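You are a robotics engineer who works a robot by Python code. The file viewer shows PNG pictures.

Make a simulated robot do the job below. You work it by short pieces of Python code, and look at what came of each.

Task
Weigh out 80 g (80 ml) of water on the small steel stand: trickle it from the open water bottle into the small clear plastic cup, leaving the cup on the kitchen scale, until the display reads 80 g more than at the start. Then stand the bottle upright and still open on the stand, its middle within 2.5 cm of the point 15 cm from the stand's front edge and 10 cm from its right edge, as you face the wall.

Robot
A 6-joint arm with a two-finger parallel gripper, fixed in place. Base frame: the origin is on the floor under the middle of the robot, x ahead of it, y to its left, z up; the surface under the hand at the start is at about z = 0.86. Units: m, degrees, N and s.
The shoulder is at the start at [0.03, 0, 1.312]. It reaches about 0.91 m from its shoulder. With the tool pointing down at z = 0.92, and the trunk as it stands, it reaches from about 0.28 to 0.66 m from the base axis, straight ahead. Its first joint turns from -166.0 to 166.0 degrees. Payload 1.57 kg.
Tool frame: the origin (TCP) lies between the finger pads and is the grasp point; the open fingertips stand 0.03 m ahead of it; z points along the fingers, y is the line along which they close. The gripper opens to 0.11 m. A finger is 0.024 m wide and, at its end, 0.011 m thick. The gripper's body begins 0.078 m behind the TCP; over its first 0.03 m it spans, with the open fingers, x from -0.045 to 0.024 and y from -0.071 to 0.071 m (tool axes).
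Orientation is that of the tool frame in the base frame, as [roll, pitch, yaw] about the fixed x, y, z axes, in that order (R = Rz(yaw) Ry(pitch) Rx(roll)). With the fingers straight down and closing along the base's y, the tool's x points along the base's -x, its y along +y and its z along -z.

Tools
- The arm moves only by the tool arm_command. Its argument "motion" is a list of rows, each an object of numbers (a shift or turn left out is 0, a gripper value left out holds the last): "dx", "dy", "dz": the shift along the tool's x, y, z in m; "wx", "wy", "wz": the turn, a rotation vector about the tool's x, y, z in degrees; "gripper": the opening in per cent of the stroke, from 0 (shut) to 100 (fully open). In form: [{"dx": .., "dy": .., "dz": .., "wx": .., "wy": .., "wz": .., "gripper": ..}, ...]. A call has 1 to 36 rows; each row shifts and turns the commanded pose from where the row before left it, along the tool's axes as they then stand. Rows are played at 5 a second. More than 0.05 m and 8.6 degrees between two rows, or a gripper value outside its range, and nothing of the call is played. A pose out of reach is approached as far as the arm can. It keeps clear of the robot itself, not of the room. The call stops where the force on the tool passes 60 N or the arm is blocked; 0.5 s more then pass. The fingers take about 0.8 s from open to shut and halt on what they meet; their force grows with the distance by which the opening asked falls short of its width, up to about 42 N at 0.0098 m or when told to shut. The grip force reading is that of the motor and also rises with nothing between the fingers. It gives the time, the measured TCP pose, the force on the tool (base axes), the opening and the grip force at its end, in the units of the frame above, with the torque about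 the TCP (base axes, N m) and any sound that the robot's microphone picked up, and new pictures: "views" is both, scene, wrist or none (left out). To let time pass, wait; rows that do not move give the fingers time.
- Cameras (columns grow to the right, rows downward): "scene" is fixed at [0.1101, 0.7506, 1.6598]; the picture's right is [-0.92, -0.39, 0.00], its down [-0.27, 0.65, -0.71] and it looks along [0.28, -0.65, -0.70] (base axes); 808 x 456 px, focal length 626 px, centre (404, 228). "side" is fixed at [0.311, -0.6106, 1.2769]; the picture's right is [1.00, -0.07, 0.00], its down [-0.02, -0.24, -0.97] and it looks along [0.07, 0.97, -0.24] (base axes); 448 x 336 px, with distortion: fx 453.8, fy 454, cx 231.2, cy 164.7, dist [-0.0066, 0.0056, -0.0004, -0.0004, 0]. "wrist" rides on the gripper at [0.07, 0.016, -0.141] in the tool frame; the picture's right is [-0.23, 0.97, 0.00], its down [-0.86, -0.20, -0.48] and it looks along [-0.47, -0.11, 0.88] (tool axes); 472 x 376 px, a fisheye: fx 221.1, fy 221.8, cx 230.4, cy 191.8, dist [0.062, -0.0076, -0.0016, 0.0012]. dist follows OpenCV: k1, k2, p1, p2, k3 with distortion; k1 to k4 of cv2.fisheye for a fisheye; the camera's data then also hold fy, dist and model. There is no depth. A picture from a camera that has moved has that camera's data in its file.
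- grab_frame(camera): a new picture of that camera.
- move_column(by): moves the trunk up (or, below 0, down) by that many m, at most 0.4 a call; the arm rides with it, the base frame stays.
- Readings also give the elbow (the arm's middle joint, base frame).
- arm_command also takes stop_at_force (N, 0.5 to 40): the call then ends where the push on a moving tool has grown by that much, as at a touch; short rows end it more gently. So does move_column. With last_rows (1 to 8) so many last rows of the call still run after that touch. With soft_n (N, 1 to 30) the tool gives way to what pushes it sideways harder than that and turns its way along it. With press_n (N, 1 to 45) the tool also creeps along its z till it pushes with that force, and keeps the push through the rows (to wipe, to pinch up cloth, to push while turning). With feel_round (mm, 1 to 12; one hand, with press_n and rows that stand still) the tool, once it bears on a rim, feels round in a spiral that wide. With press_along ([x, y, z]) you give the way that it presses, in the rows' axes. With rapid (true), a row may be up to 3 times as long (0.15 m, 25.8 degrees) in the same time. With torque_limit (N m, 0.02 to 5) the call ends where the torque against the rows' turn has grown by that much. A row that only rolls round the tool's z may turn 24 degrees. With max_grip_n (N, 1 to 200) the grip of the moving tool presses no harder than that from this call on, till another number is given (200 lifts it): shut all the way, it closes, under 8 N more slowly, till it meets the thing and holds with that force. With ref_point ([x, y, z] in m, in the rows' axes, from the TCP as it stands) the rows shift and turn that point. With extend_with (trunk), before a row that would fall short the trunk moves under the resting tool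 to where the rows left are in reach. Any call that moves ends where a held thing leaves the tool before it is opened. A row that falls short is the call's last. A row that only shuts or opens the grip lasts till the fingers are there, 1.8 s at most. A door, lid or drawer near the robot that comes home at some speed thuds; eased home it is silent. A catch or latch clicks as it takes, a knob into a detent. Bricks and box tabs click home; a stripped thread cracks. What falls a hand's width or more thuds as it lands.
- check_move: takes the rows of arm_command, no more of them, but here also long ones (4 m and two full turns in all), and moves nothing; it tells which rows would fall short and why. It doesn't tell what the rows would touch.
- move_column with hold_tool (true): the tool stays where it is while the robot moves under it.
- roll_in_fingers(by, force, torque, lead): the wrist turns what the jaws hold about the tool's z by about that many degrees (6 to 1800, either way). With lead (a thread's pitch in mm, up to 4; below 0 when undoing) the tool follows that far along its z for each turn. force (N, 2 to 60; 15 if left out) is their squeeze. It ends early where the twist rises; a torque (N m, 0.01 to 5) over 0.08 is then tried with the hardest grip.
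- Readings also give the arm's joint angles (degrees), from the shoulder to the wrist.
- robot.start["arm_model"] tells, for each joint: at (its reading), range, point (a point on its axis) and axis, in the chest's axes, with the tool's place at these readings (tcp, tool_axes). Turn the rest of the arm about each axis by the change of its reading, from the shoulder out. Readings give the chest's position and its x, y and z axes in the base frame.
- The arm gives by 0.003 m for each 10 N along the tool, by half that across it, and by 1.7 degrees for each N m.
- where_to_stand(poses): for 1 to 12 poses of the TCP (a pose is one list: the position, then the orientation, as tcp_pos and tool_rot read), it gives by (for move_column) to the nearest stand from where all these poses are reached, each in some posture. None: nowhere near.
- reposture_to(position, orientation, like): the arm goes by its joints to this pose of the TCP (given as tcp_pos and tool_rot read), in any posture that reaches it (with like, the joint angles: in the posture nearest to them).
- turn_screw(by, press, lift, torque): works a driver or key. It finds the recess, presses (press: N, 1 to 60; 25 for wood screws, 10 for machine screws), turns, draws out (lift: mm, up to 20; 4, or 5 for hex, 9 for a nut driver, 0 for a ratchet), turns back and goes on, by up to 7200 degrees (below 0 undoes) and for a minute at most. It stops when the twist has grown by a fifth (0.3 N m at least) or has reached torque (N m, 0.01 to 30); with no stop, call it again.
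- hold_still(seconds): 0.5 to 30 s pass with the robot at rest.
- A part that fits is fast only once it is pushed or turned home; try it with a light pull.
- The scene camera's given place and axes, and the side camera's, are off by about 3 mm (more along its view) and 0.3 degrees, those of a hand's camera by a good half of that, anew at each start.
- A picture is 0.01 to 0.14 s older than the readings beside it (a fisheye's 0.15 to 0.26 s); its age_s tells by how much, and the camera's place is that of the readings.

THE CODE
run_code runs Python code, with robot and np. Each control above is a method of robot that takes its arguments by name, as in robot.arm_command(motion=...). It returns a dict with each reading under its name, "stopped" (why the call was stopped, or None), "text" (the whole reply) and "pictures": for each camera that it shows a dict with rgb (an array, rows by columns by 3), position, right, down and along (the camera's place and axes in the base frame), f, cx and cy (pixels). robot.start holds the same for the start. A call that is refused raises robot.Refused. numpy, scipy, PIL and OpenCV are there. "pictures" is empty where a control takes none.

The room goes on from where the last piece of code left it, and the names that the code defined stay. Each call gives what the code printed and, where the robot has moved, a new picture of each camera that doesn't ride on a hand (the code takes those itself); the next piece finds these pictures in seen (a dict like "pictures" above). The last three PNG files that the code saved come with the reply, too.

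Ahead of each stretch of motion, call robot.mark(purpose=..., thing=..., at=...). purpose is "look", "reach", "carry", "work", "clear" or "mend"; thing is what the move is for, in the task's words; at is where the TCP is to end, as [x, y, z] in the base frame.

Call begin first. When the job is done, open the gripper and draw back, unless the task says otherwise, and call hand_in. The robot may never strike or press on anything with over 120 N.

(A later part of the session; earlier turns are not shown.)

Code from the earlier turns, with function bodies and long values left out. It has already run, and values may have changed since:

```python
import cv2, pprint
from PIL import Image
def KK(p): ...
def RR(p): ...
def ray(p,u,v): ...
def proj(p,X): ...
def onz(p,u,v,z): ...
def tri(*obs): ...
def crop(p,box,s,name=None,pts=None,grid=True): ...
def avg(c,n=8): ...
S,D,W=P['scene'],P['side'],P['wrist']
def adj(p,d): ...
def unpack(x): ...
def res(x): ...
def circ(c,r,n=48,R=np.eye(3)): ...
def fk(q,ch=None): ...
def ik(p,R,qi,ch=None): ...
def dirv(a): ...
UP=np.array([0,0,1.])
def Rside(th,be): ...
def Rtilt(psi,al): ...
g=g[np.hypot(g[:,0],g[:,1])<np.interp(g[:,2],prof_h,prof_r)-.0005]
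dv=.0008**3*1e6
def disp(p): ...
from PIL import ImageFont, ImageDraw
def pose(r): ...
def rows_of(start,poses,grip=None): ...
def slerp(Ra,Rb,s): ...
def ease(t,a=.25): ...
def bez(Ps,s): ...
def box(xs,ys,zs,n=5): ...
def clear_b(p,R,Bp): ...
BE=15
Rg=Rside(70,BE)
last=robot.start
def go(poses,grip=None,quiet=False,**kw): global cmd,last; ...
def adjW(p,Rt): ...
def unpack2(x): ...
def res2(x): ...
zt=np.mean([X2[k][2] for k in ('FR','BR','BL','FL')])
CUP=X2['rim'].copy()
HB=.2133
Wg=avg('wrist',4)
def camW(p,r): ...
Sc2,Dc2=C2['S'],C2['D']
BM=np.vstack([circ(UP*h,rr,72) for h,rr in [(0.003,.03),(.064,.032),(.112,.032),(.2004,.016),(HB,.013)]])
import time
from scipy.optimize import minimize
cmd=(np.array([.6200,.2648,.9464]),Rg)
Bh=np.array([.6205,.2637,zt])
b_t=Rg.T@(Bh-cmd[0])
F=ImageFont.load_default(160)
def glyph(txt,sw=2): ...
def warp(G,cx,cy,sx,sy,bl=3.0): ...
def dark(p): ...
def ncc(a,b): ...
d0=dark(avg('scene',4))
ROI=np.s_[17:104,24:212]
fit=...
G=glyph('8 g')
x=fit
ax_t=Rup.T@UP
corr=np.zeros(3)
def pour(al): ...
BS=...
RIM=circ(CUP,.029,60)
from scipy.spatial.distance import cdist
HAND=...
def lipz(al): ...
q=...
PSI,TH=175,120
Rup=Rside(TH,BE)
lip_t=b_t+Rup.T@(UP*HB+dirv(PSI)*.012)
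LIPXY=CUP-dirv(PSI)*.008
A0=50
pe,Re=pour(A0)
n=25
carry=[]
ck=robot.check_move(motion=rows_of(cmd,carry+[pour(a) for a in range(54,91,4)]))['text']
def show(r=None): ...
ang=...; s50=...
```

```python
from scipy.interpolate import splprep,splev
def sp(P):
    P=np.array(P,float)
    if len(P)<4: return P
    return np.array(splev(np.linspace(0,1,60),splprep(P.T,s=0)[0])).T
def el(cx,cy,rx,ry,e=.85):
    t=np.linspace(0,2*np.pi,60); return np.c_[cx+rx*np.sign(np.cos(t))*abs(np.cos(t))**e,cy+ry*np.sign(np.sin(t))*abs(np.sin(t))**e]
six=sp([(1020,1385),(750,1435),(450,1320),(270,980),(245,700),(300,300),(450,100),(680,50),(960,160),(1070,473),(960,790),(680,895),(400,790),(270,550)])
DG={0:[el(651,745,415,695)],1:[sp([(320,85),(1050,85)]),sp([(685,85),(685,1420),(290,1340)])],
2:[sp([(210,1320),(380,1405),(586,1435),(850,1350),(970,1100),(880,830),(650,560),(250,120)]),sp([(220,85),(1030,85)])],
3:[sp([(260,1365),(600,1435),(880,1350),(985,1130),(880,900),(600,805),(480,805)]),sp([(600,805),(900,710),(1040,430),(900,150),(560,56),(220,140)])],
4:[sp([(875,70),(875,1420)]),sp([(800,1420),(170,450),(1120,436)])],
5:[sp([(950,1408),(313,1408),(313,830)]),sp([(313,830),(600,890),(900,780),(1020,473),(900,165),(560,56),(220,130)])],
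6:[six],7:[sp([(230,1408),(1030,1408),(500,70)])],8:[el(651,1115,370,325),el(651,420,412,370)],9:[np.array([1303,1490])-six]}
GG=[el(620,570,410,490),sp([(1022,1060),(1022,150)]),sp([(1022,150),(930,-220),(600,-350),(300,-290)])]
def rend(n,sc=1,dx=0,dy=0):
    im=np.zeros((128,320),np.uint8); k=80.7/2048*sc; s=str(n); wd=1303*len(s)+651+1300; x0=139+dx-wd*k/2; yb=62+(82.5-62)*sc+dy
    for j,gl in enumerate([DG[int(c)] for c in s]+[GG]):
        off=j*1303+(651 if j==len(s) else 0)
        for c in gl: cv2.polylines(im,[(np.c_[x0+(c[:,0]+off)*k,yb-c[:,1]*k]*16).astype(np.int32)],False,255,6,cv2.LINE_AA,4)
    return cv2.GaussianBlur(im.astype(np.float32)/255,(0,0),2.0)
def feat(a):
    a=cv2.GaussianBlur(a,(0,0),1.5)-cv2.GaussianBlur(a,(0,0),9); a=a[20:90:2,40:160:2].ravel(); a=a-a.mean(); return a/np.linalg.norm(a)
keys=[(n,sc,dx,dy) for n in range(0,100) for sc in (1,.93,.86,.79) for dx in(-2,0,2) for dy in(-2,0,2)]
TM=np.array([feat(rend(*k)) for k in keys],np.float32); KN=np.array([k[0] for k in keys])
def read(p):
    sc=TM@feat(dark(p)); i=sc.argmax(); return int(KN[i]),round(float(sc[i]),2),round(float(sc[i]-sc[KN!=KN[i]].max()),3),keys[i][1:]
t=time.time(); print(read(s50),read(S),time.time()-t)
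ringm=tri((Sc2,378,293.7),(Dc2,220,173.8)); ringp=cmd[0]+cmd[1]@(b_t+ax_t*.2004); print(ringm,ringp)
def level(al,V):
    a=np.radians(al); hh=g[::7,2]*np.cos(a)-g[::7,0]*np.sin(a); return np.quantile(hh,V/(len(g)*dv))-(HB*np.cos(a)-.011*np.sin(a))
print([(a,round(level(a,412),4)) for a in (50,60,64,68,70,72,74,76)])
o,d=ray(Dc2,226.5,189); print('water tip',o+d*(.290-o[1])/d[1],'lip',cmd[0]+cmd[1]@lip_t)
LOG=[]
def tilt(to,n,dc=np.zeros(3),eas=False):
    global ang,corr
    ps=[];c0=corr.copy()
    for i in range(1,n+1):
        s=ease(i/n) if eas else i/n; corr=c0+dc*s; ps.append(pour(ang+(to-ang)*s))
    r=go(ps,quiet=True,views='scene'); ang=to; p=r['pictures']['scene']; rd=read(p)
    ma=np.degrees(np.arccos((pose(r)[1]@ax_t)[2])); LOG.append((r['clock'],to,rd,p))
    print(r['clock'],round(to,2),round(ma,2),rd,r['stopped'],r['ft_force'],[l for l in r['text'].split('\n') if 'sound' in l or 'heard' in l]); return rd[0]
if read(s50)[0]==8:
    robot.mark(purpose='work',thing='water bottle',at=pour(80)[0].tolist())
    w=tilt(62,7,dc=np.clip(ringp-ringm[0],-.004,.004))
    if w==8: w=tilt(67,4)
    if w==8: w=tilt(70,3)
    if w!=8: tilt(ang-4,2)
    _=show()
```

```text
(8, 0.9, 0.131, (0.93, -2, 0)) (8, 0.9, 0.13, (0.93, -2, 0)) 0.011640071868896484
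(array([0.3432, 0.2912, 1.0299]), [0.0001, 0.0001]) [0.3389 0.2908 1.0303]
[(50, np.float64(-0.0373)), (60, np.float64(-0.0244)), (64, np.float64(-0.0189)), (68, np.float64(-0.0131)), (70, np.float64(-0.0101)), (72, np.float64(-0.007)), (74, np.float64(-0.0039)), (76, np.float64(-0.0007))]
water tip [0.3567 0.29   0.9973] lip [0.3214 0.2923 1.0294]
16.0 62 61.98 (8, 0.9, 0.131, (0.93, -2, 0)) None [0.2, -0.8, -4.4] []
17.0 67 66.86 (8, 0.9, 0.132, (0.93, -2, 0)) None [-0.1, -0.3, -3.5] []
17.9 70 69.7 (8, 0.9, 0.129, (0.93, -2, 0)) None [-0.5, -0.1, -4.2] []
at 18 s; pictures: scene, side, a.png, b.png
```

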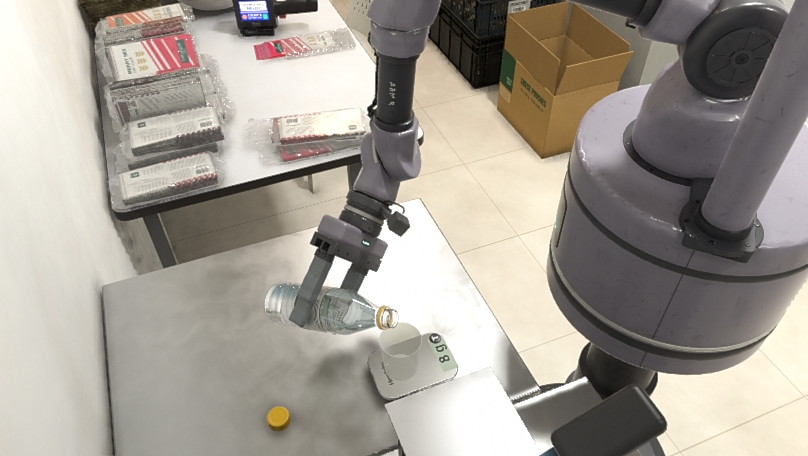

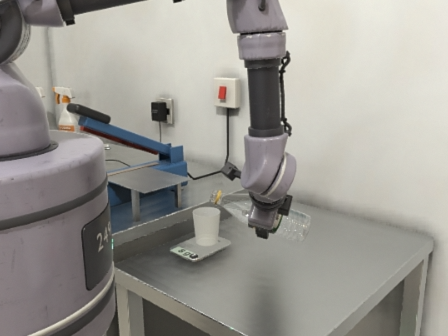

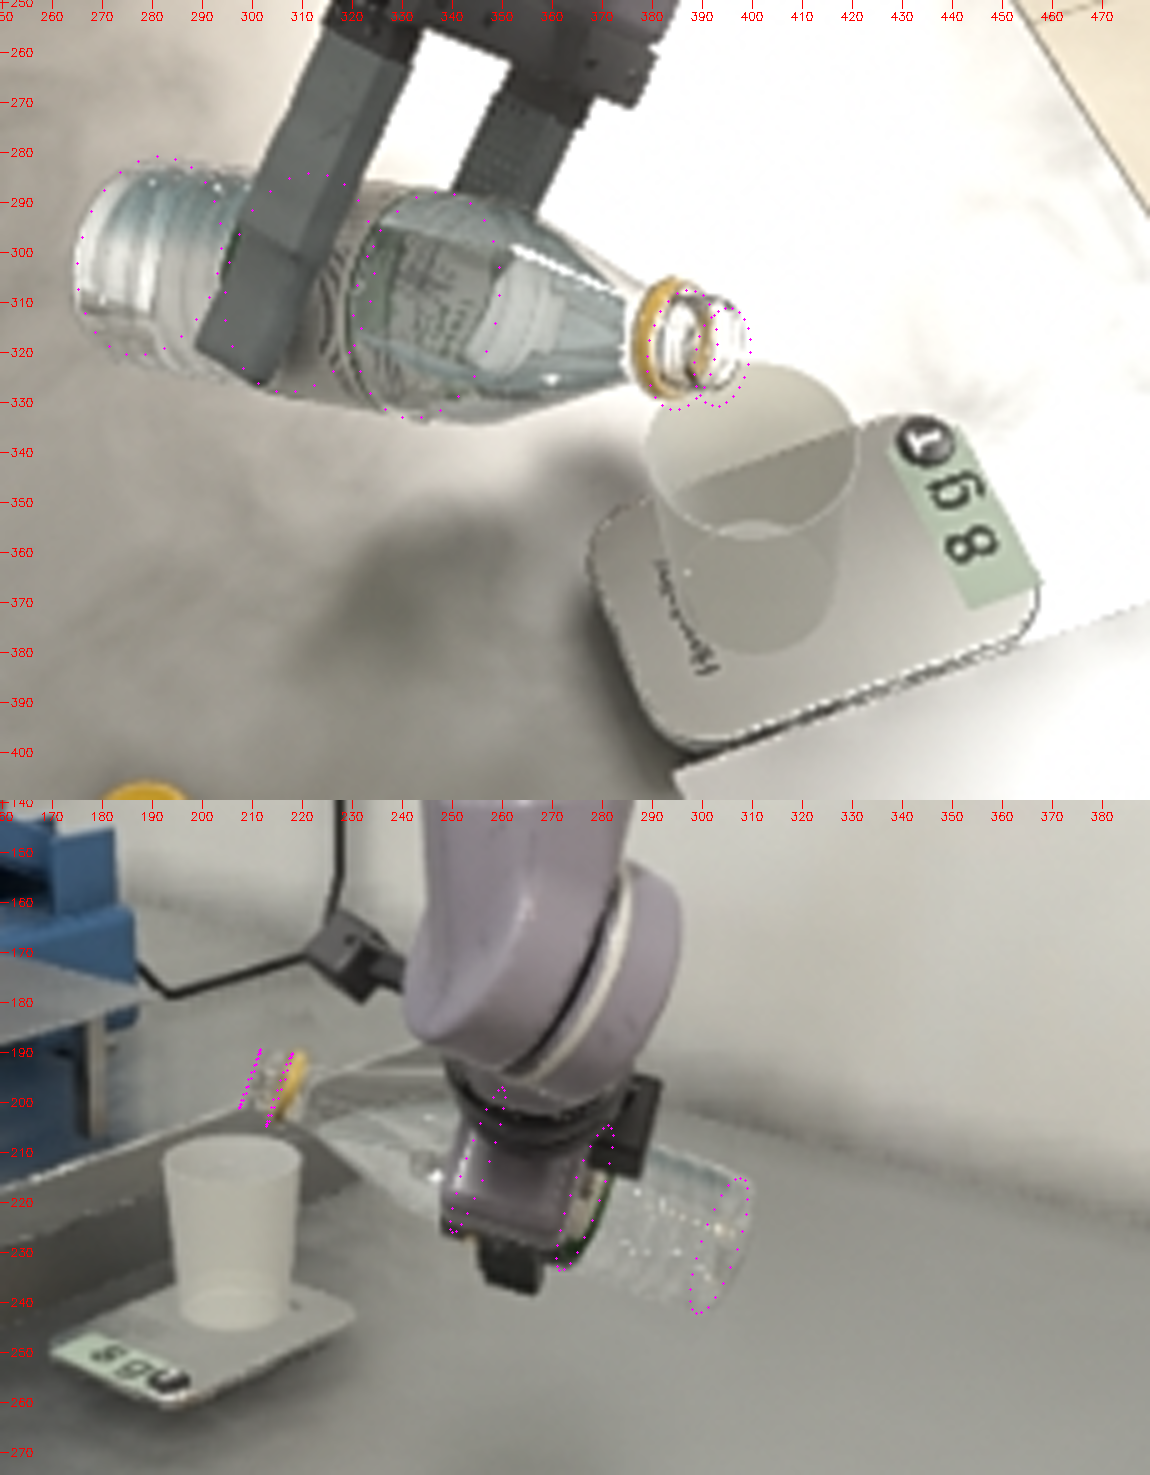

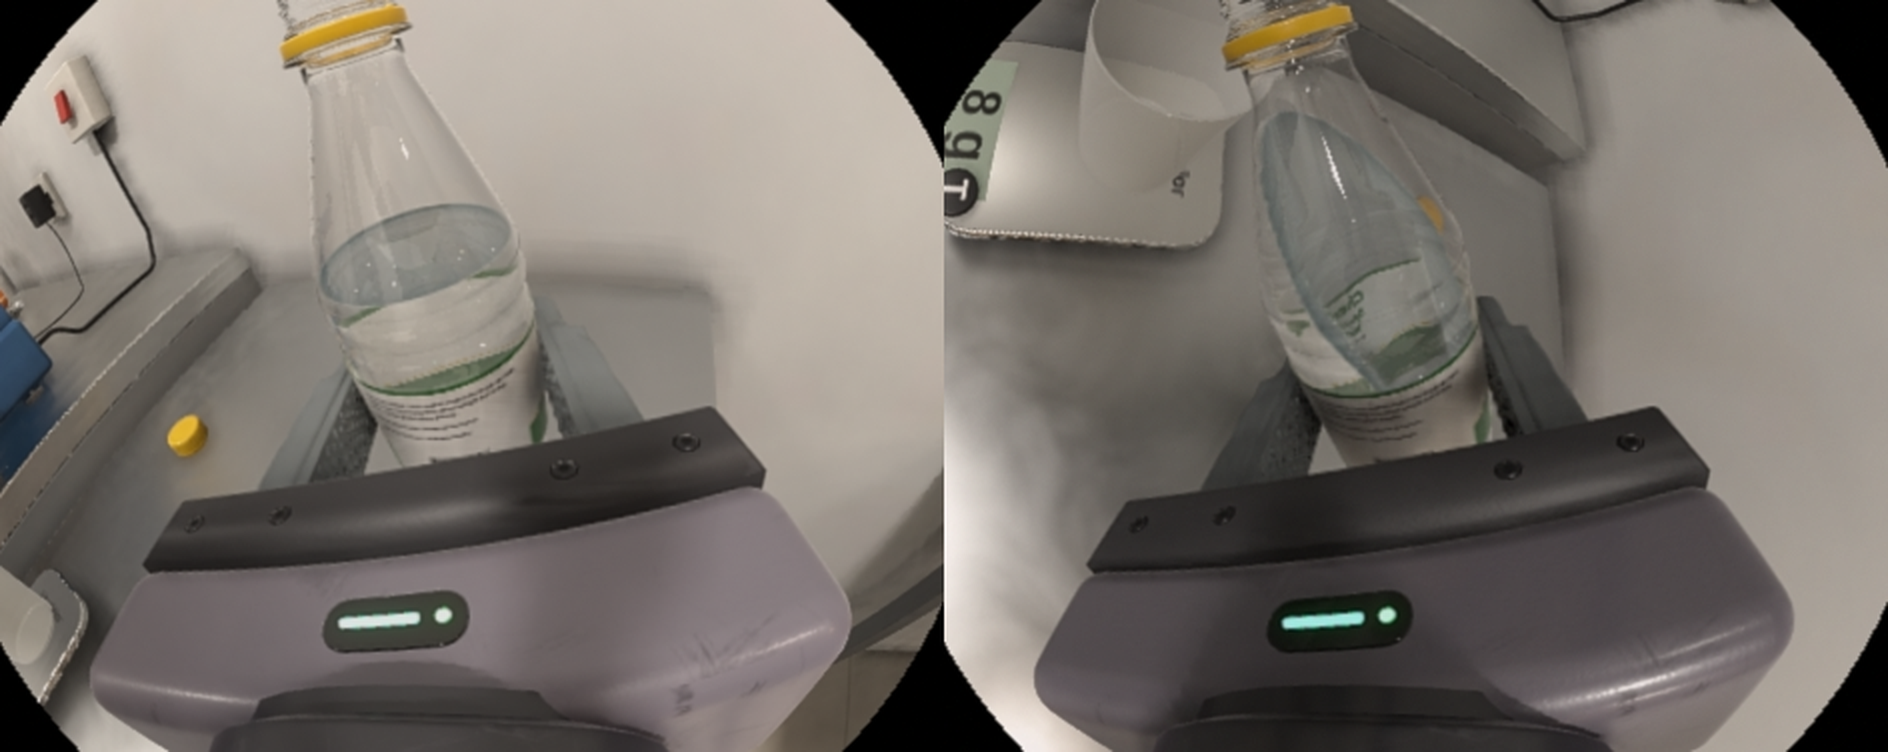

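```python
ringm=tri((Sc2,383.8,317),(Dc2,217.6,196.5)); ringp=cmd[0]+cmd[1]@(b_t+ax_t*.2004)
lipm=cmd[0]+cmd[1]@lip_t+ringm[0]-ringp; print(ringm,'lip-cup',lipm-CUP)
dc=np.r_[(CUP-dirv(PSI)*.0065-lipm)[:2],-.001]; print(dc)
def sheet(L,name='c.png'):
    ims=[]
    for t,a,rd,p in L[-30:]:
        im=np.ascontiguousarray(np.vstack([np.full((22,320,3),255,np.uint8),disp(p)])); cv2.putText(im,f'{t} a={a:.2f} -> {rd[0]}',(4,16),0,.55,(200,0,0),1); ims.append(im)
    while len(ims)%5: ims.append(ims[0]*0)
    Image.fromarray(np.vstack([np.hstack(ims[i:i+5]) for i in range(0,len(ims),5)])).save(name)
w=tilt(73,4,dc=np.clip(dc,-.005,.005))
while w==8 and ang<77.9: w=tilt(ang+.5,2)
s=robot.grab_frame(camera='scene')['pictures']['scene']; d=robot.grab_frame(camera='side')['pictures']['side']; wv=robot.grab_frame(camera='wrist')['pictures']['wrist']
print(read(s))
Image.fromarray(np.hstack([crop(s,(350,290,470,400),6),crop(d,(160,170,280,280),6)])).save('a.png'); crop(wv,(0,0,300,220),3,'b.png',grid=False); sheet(LOG)
```

```text
(array([0.3377, 0.2893, 0.9814]), [0.0004, 0.0004]) lip-cup [ 0.0081 -0.0023  0.0262]
[-0.0017  0.0018 -0.001 ]
19.7 73 73.07 (8, 0.9, 0.13, (0.93, -2, 0)) None [0.5, 0.3, -4.0] []
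20.5 73.5 73.17 (8, 0.9, 0.13, (0.93, -2, 0)) None [0.3, 0.2, -3.7] []
21.7 74.0 74.02 (8, 0.9, 0.129, (0.93, -2, 0)) None [0.0, -1.0, -4.1] []
22.8 74.5 74.02 (8, 0.9, 0.131, (0.93, -2, 0)) None [0.4, 0.2, -4.8] []
24.0 75.0 75.01 (8, 0.9, 0.128, (0.93, -2, 0)) None [0.5, 0.5, -4.3] []
25.0 75.5 75.01 (8, 0.9, 0.132, (0.93, -2, 0)) None [-0.9, 0.0, -4.2] []
26.0 76.0 76.01 (8, 0.9, 0.131, (0.93, -2, 0)) None [-0.7, 0.1, -3.9] []
27.2 76.5 76.39 (8, 0.9, 0.127, (0.93, -2, 0)) None [0.2, 0.7, -5.0] []
28.2 77.0 77.15 (8, 0.9, 0.13, (0.93, -2, 0)) None [0.1, 0.2, -5.0] []
29.2 77.5 77.6 (8, 0.9, 0.132, (0.93, -2, 0)) None [1.0, -0.2, -4.5] []
30.5 78.0 78.0 (8, 0.9, 0.13, (0.93, -2, 0)) None [-1.3, 0.6, -5.0] []
(8, 0.9, 0.13, (0.93, -2, 0))
at 31 s; pictures: scene, side, a.png, b.png, c.png
```

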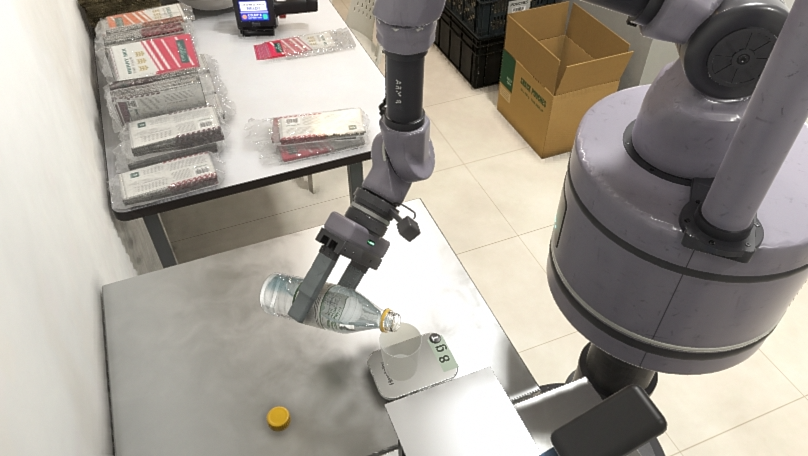

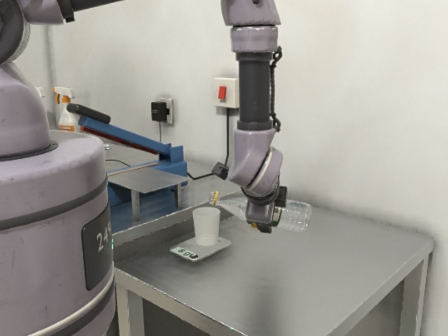

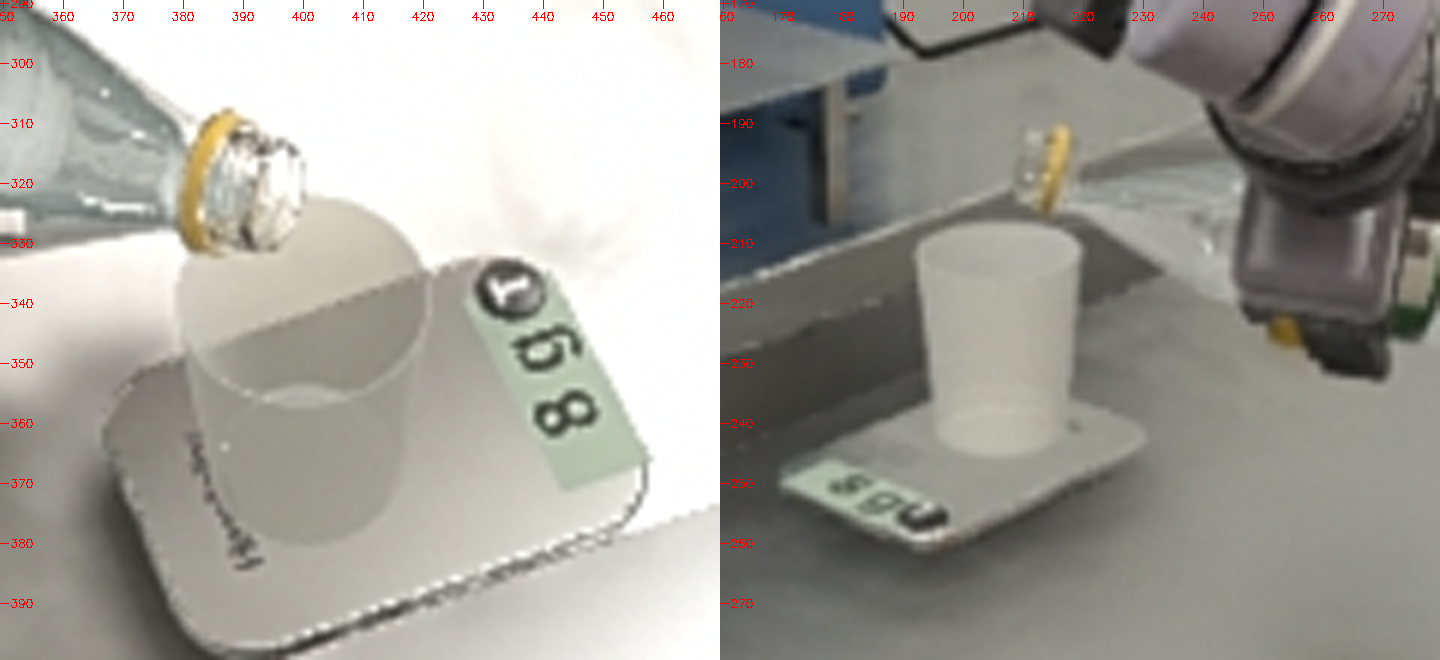

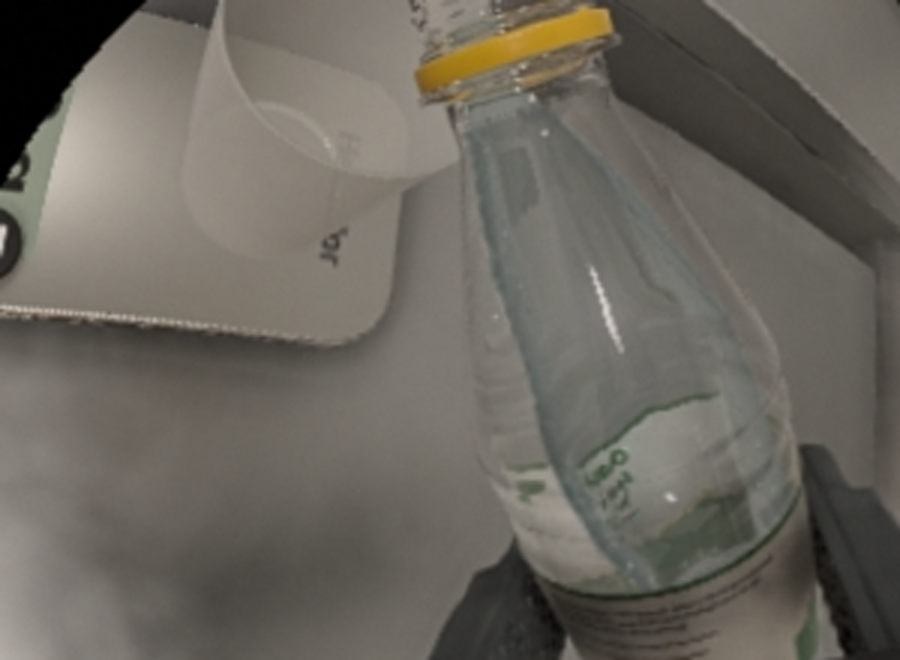

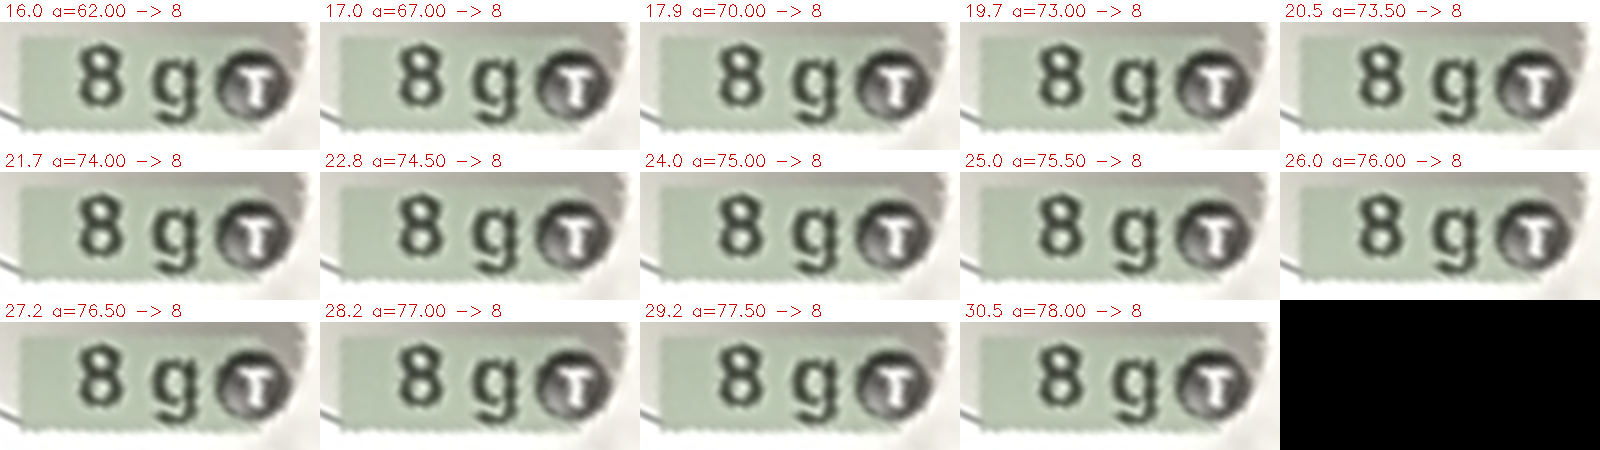

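```python
def wait(n=1):
    return tilt(ang,n)
def snap():
    s=robot.grab_frame(camera='scene')['pictures']['scene']; d=robot.grab_frame(camera='side')['pictures']['side']; wv=robot.grab_frame(camera='wrist')['pictures']['wrist']
    print(read(s))
    Image.fromarray(np.hstack([crop(s,(350,290,470,400),6),crop(d,(160,170,280,280),6)])).save('a.png'); crop(wv,(0,0,300,220),3,'b.png',grid=False)
k0=len(LOG)
while w==8 and ang<81.9: w=tilt(ang+.5,2)
for i in range(4):
    w=wait(2)
    if w>45: tilt(ang-4,2); break
snap(); sheet(LOG[k0:])
```

```text
31.7 78.5 78.56 (8, 0.9, 0.13, (0.93, -2, 0)) None [0.2, -0.3, -4.6] []
32.8 79.0 78.8 (9, 0.91, 0.144, (0.93, -2, 0)) None [0.2, 0.4, -4.4] []
33.7 79.0 78.8 (10, 0.91, 0.087, (0.93, -2, 0)) None [-1.3, 0.0, -4.1] []
34.5 79.0 78.8 (10, 0.91, 0.087, (0.93, -2, 0)) None [0.5, 0.0, -4.6] []
35.4 79.0 78.8 (9, 0.91, 0.144, (0.93, -2, 0)) None [-0.2, 0.0, -4.2] []
35.9 79.0 78.8 (9, 0.9, 0.143, (0.93, -2, 0)) None [1.0, -0.3, -3.6] []
(9, 0.91, 0.142, (0.93, -2, 0))
at 36 s; pictures: scene, side, a.png, b.png, c.png
```

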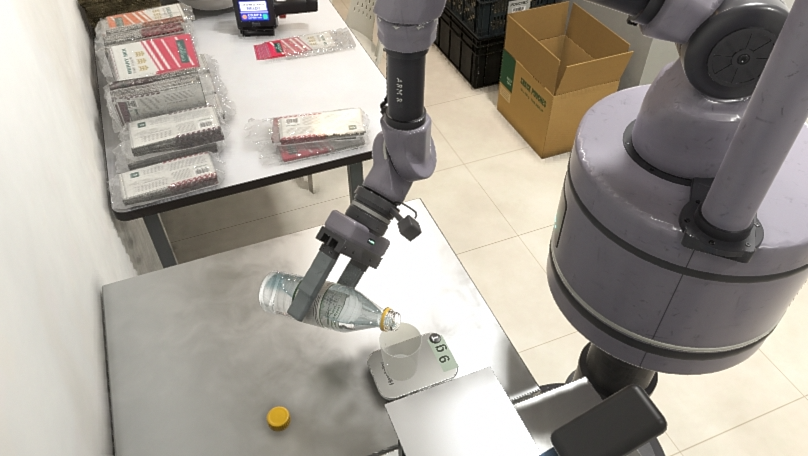

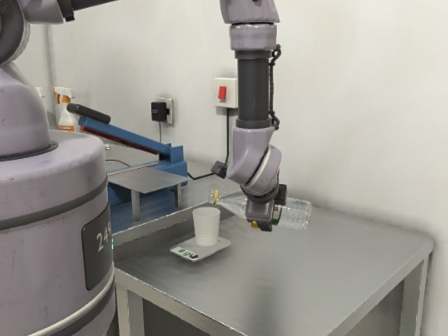

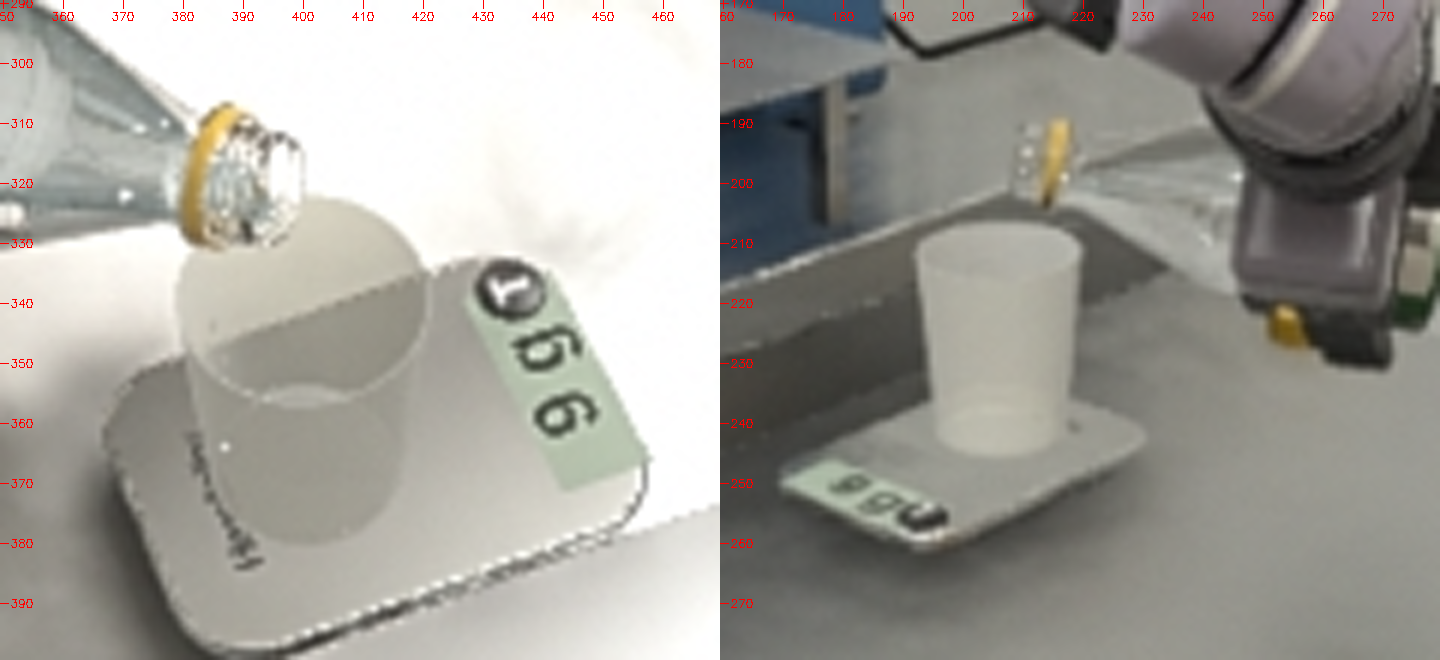

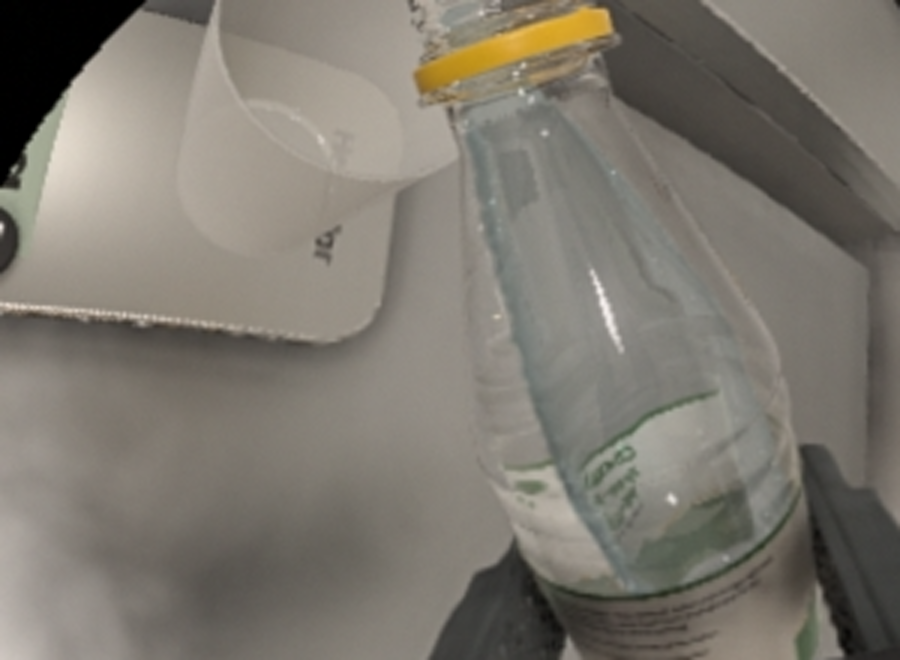

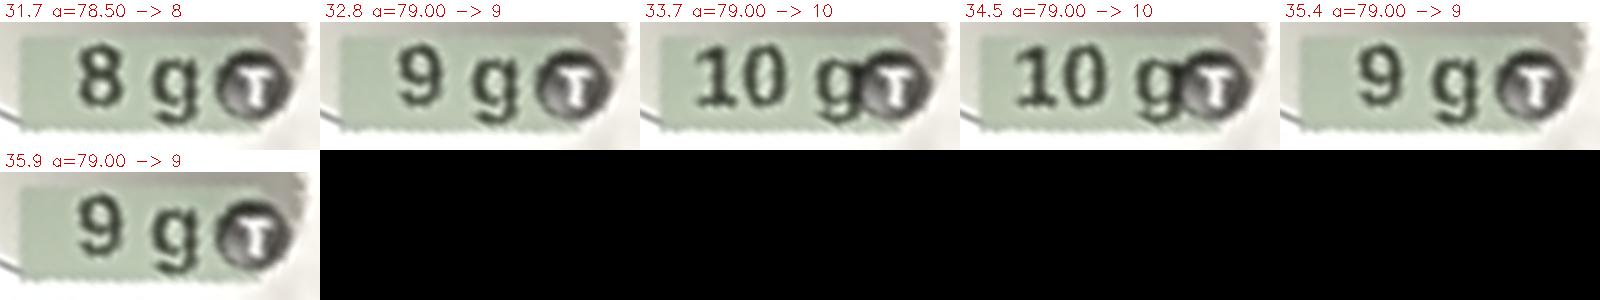

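```python
k0=len(LOG); mid=None
while w<36 and ang<81.4:
    w=tilt(ang+.5,3,dc=np.array([0,0,-.0006]))
    if w<36: w=wait(2)
snap()
ws=[]
for i in range(8):
    w=wait(2); ws.append(w)
    if w>72: tilt(ang-3,2); break
    if len(ws)>2 and ws[-1]==ws[-3]: break
sheet(LOG[k0:])
```

```text
37.0 79.5 79.56 (10, 0.91, 0.089, (0.93, -2, 0)) None [-0.5, -0.6, -3.6] []
37.9 79.5 79.46 (11, 0.89, 0.227, (0.93, -2, 0)) None [0.0, 0.1, -3.9] []
38.9 80.0 79.92 (12, 0.86, 0.158, (0.93, -2, 0)) None [1.0, 0.2, -3.7] []
39.8 80.0 79.92 (15, 0.85, 0.062, (1, 0, 0)) None [-0.6, 0.7, -4.8] []
40.9 80.5 80.37 (18, 0.91, 0.106, (0.93, -2, 0)) None [0.3, -0.4, -3.8] []
41.9 80.5 80.37 (21, 0.88, 0.156, (0.93, -2, 0)) None [0.1, -0.4, -3.4] []
43.0 81.0 80.84 (22, 0.86, 0.142, (0.93, -2, 0)) None [0.0, 0.4, -4.0] []
43.9 81.0 80.84 (24, 0.85, 0.158, (0.93, -2, 0)) None [0.4, -0.4, -4.4] []
45.0 81.5 81.1 (27, 0.87, 0.118, (0.93, -2, 0)) None [0.4, 0.3, -4.4] []
45.9 81.5 81.1 (30, 0.89, 0.046, (0.93, -2, 0)) None [0.2, 0.3, -4.3] []
(31, 0.87, 0.049, (0.93, -2, 0))
48.6 81.5 81.1 (34, 0.83, 0.046, (0.93, -2, 0)) None [0.5, 0.7, -3.8] []
49.4 81.5 81.1 (34, 0.84, 0.046, (0.93, -2, 0)) None [0.0, 0.1, -3.9] []
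50.3 81.5 81.1 (35, 0.87, 0.048, (0.93, -2, 0)) None [-0.5, -0.1, -3.4] []
51.2 81.5 81.1 (35, 0.87, 0.046, (0.93, -2, 0)) None [0.7, 0.1, -3.4] []
52.1 81.5 81.1 (36, 0.88, 0.025, (0.93, -2, 0)) None [-0.1, 0.2, -4.9] []
52.9 81.5 81.1 (36, 0.88, 0.025, (0.93, -2, 0)) None [-0.1, -0.2, -3.6] []
53.7 81.5 81.1 (36, 0.88, 0.026, (0.93, -2, 0)) None [0.6, -1.6, -3.8] []
at 54 s; pictures: scene, side, a.png, b.png, c.png
```

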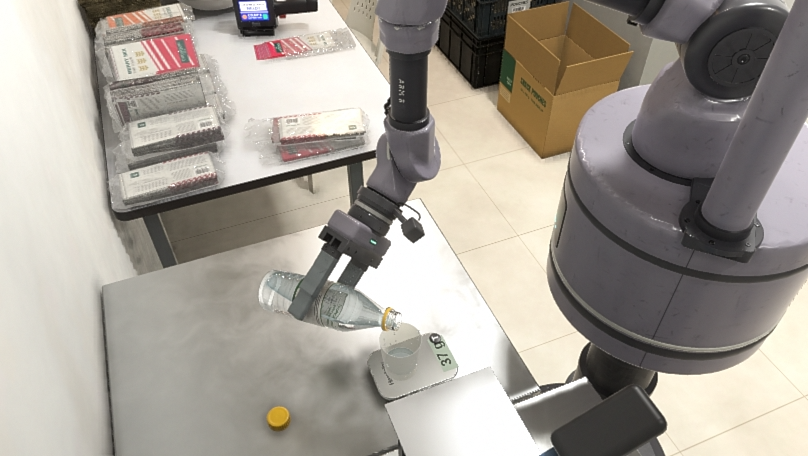

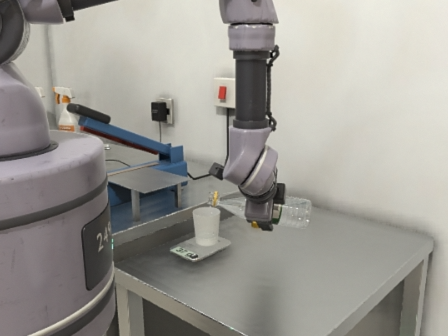

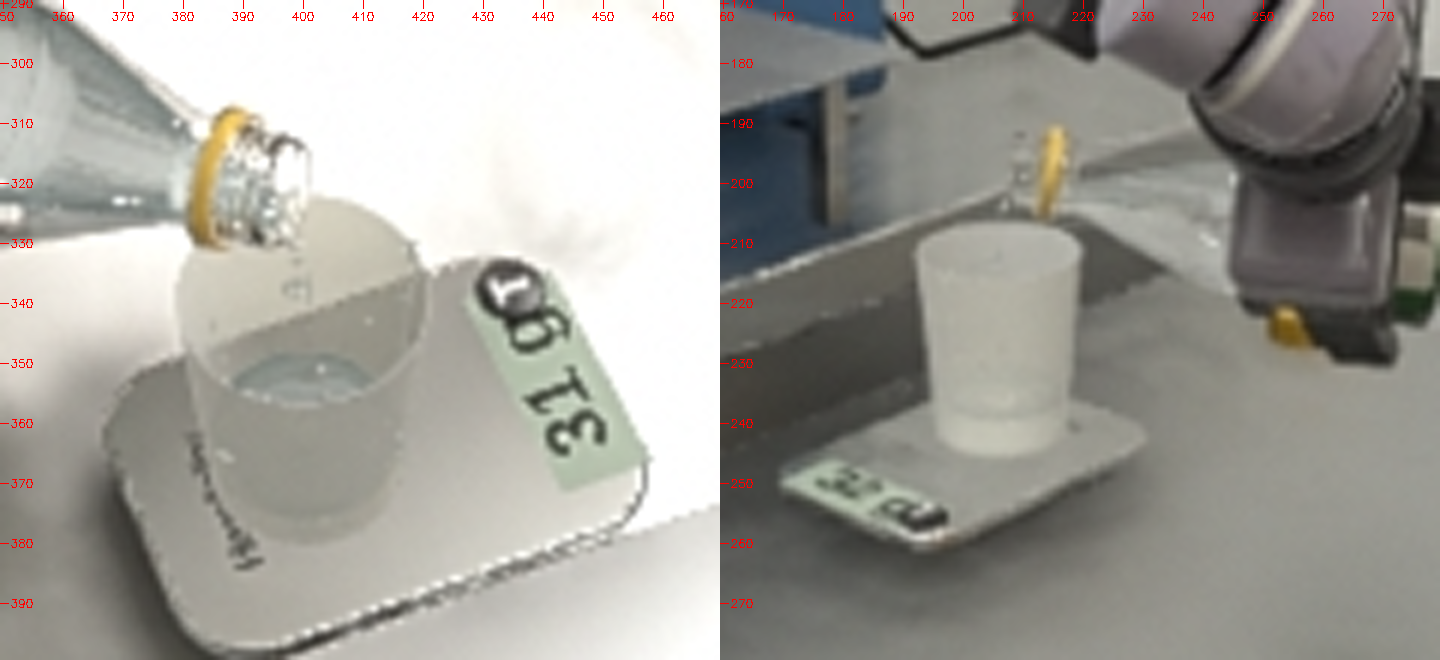

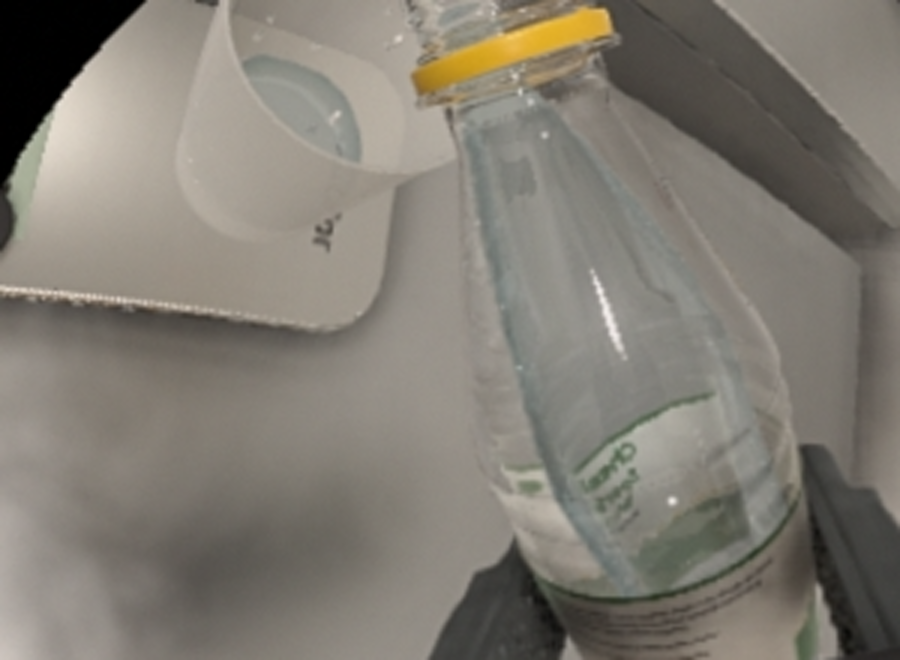

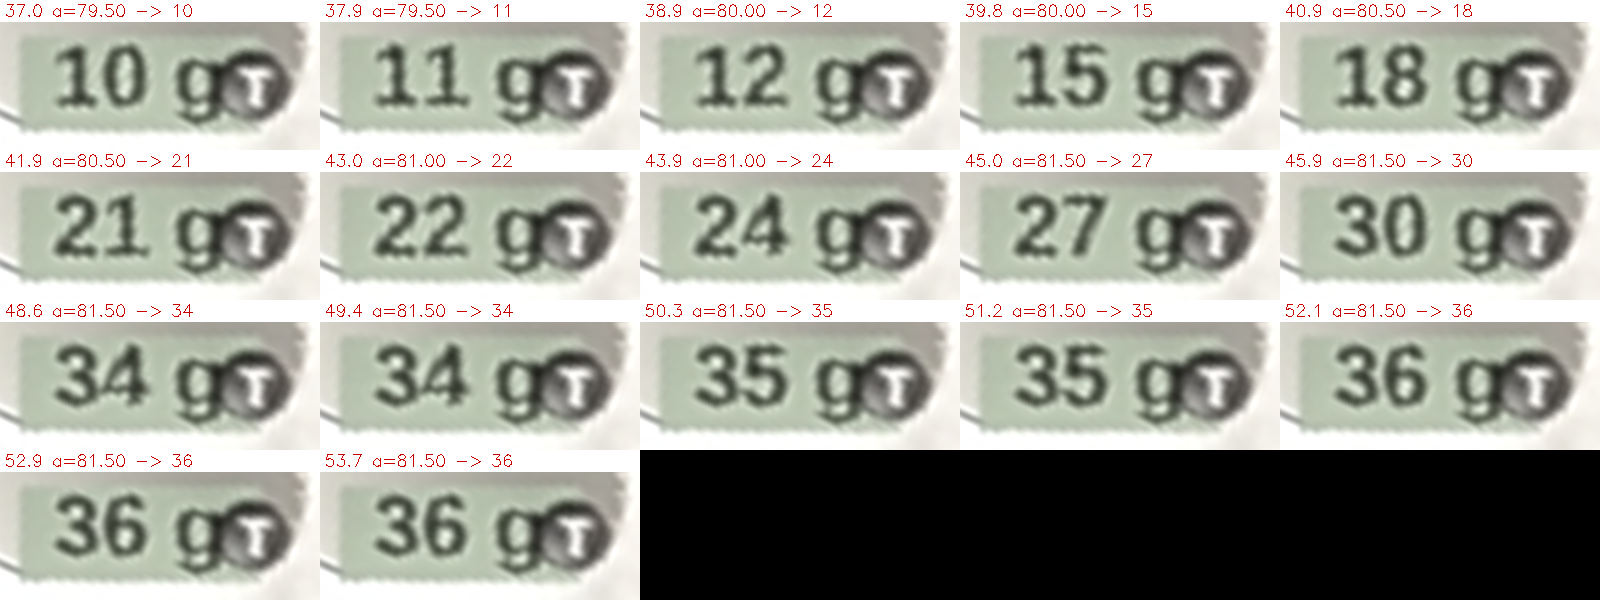

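```python
k0=len(LOG); w=37
def rate(n=3):
    L=LOG[-n:]; return max(0,(L[-1][2][0]-L[0][2][0])/(L[-1][0]-L[0][0]))
for i in range(30):
    wp=w; rt=rate()
    if w+3.5*rt>=75 or ang>86.5: break
    w=tilt(ang+(.4 if rt<2.5 else .25 if rt<4 else 0),4)
    if w<wp-1 or w>wp+10: print('odd reading'); break
for i in range(3):
    w=wait(2)
    if w+rate()>=86: tilt(ang-3,2); break
sheet(LOG[k0:])
```

```text
55.8 81.9 81.93 (37, 0.86, 0.046, (0.93, -2, 0)) None [-0.4, -0.5, -4.4] []
57.1 82.3 82.19 (39, 0.89, 0.044, (0.93, -2, 0)) None [-1.1, -0.3, -4.0] []
58.3 82.7 82.78 (44, 0.87, 0.31, (1, 0, 0)) None [0.3, -0.1, -3.8] []
60.0 82.95 82.78 (61, 0.86, 0.018, (1, 0, 0)) None [-0.5, 0.4, -4.3] []
odd reading
60.8 82.95 82.78 (64, 0.85, 0.016, (1, 0, 0)) None [-0.3, 0.3, -3.2] []
61.7 82.95 82.78 (65, 0.86, 0.011, (1, 0, 0)) None [0.2, -0.4, -3.8] []
62.5 82.95 82.78 (65, 0.86, 0.012, (1, 0, 0)) None [0.1, 0.0, -3.3] []
at 63 s; pictures: scene, side, c.png
```

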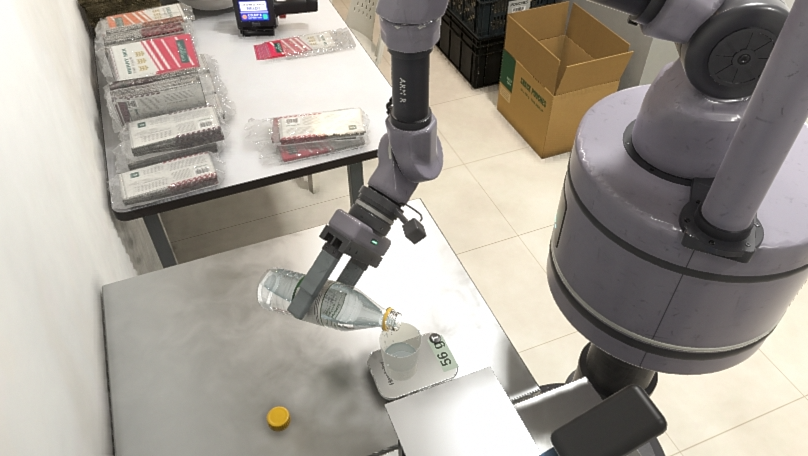

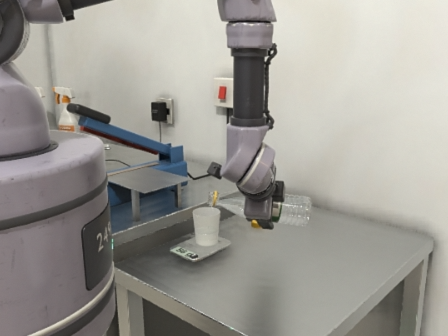

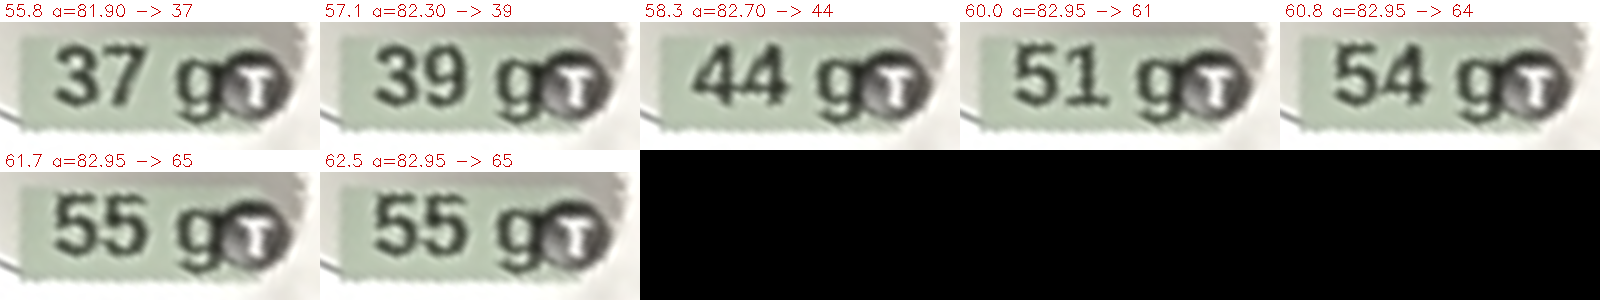

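```python
def band(p):
    a=dark(p); return cv2.GaussianBlur(a,(0,0),1.8)-cv2.GaussianBlur(a,(0,0),9)
def patch(a,cx):
    q=cv2.getRectSubPix(a,(44,70),(float(cx),54.)).ravel(); q=q-q.mean(); return q/np.linalg.norm(q)
LOG=[(t,a,((rd[0]-10,)+rd[1:] if rd[0]>60 else rd),p) for t,a,rd,p in LOG]
samp={}
for t,a,rd,p in LOG: samp[rd[0]]=band(p)
for n in (11,22,44,55): print(n,max((round(float(patch(samp[n],100.5-d/2)@patch(samp[n],100.5+d/2)),3),d) for d in np.arange(46,53,.5)))
PIT=49
acc={}
for n,a in samp.items():
    s=str(n)
    for c,cx in zip(s,[100.5] if len(s)==1 else [100.5-PIT/2,100.5+PIT/2]): acc.setdefault(int(c),{}).setdefault(cx,[]).append(patch(a,cx))
DT=np.array([np.mean([np.mean(v,0) for v in acc[d].values()],0) for d in range(10)]); DT/=np.linalg.norm(DT,axis=1)[:,None]
read_old=read
def read(p):
    a=band(p); out=[];sc=[];mg=[]
    for cx in (100.5-PIT/2,100.5+PIT/2):
        s=np.max([DT@patch(a,cx+d) for d in(-1,0,1)],0); o=np.argsort(-s); out.append(o[0]); sc.append(s[o[0]]); mg.append(s[o[0]]-s[o[1]])
    return int(out[0]*10+out[1]),round(float(min(sc)),2),round(float(min(mg)),2)
print([(rd[0],read(p)) for t,a,rd,p in LOG if rd[0]>9]); print(read(seen['scene']))
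```

```text
11 (0.94, np.float64(49.5))
22 (0.944, np.float64(49.0))
44 (0.902, np.float64(50.0))
55 (0.916, np.float64(49.5))
[(10, (10, 0.98, 0.2)), (10, (10, 0.98, 0.2)), (10, (10, 0.98, 0.2)), (11, (11, 0.98, 0.63)), (12, (12, 0.98, 0.28)), (15, (15, 0.98, 0.26)), (18, (18, 0.98, 0.12)), (21, (21, 0.98, 0.27)), (22, (22, 0.98, 0.27)), (24, (24, 0.96, 0.28)), (27, (27, 0.99, 0.27)), (30, (30, 1.0, 0.19)), (34, (34, 0.95, 0.22)), (34, (34, 0.95, 0.22)), (35, (35, 0.96, 0.16)), (35, (35, 0.96, 0.16)), (36, (36, 1.0, 0.16)), (36, (36, 1.0, 0.16)), (36, (36, 1.0, 0.16)), (37, (37, 0.99, 0.22)), (39, (39, 0.98, 0.16)), (44, (44, 0.97, 0.59)), (51, (51, 0.98, 0.25)), (54, (54, 0.97, 0.25)), (55, (55, 0.97, 0.25)), (55, (55, 0.98, 0.25))]
(56, 0.96, 0.15)
at 63 s; pictures: none, as the robot has not moved
```

```python
k0=len(LOG); w=56
for i in range(20):
    wp=w; rt=rate()
    if w+3*rt>=78 or ang>84.5: break
    w=tilt(ang+(.35 if rt<2.5 else .2 if rt<4 else 0),4)
    if w<wp-1 or w>wp+10: print('odd reading'); break
for i in range(3):
    w=wait(2)
    if w+rate()>=87: tilt(ang-3,2); break
sheet(LOG[k0:])
```

```text
66.8 83.3 83.23 (59, 0.96, 0.17) None [-1.1, 0.3, -4.2] []
68.3 83.65 83.8 (61, 0.92, 0.12) None [0.2, 0.5, -4.1] []
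69.5 84.0 83.78 (66, 0.91, 0.12) None [0.1, 0.6, -4.3] []
70.7 84.2 84.16 (69, 0.91, 0.13) None [-0.3, -0.3, -3.9] []
71.6 84.2 84.16 (73, 0.92, 0.07) None [0.6, 0.1, -4.0] []
72.4 84.2 84.16 (75, 0.91, 0.26) None [-0.1, -0.1, -4.0] []
73.3 84.2 84.16 (78, 0.93, 0.12) None [-0.5, -0.2, -3.5] []
at 74 s; pictures: scene, side, c.png
```

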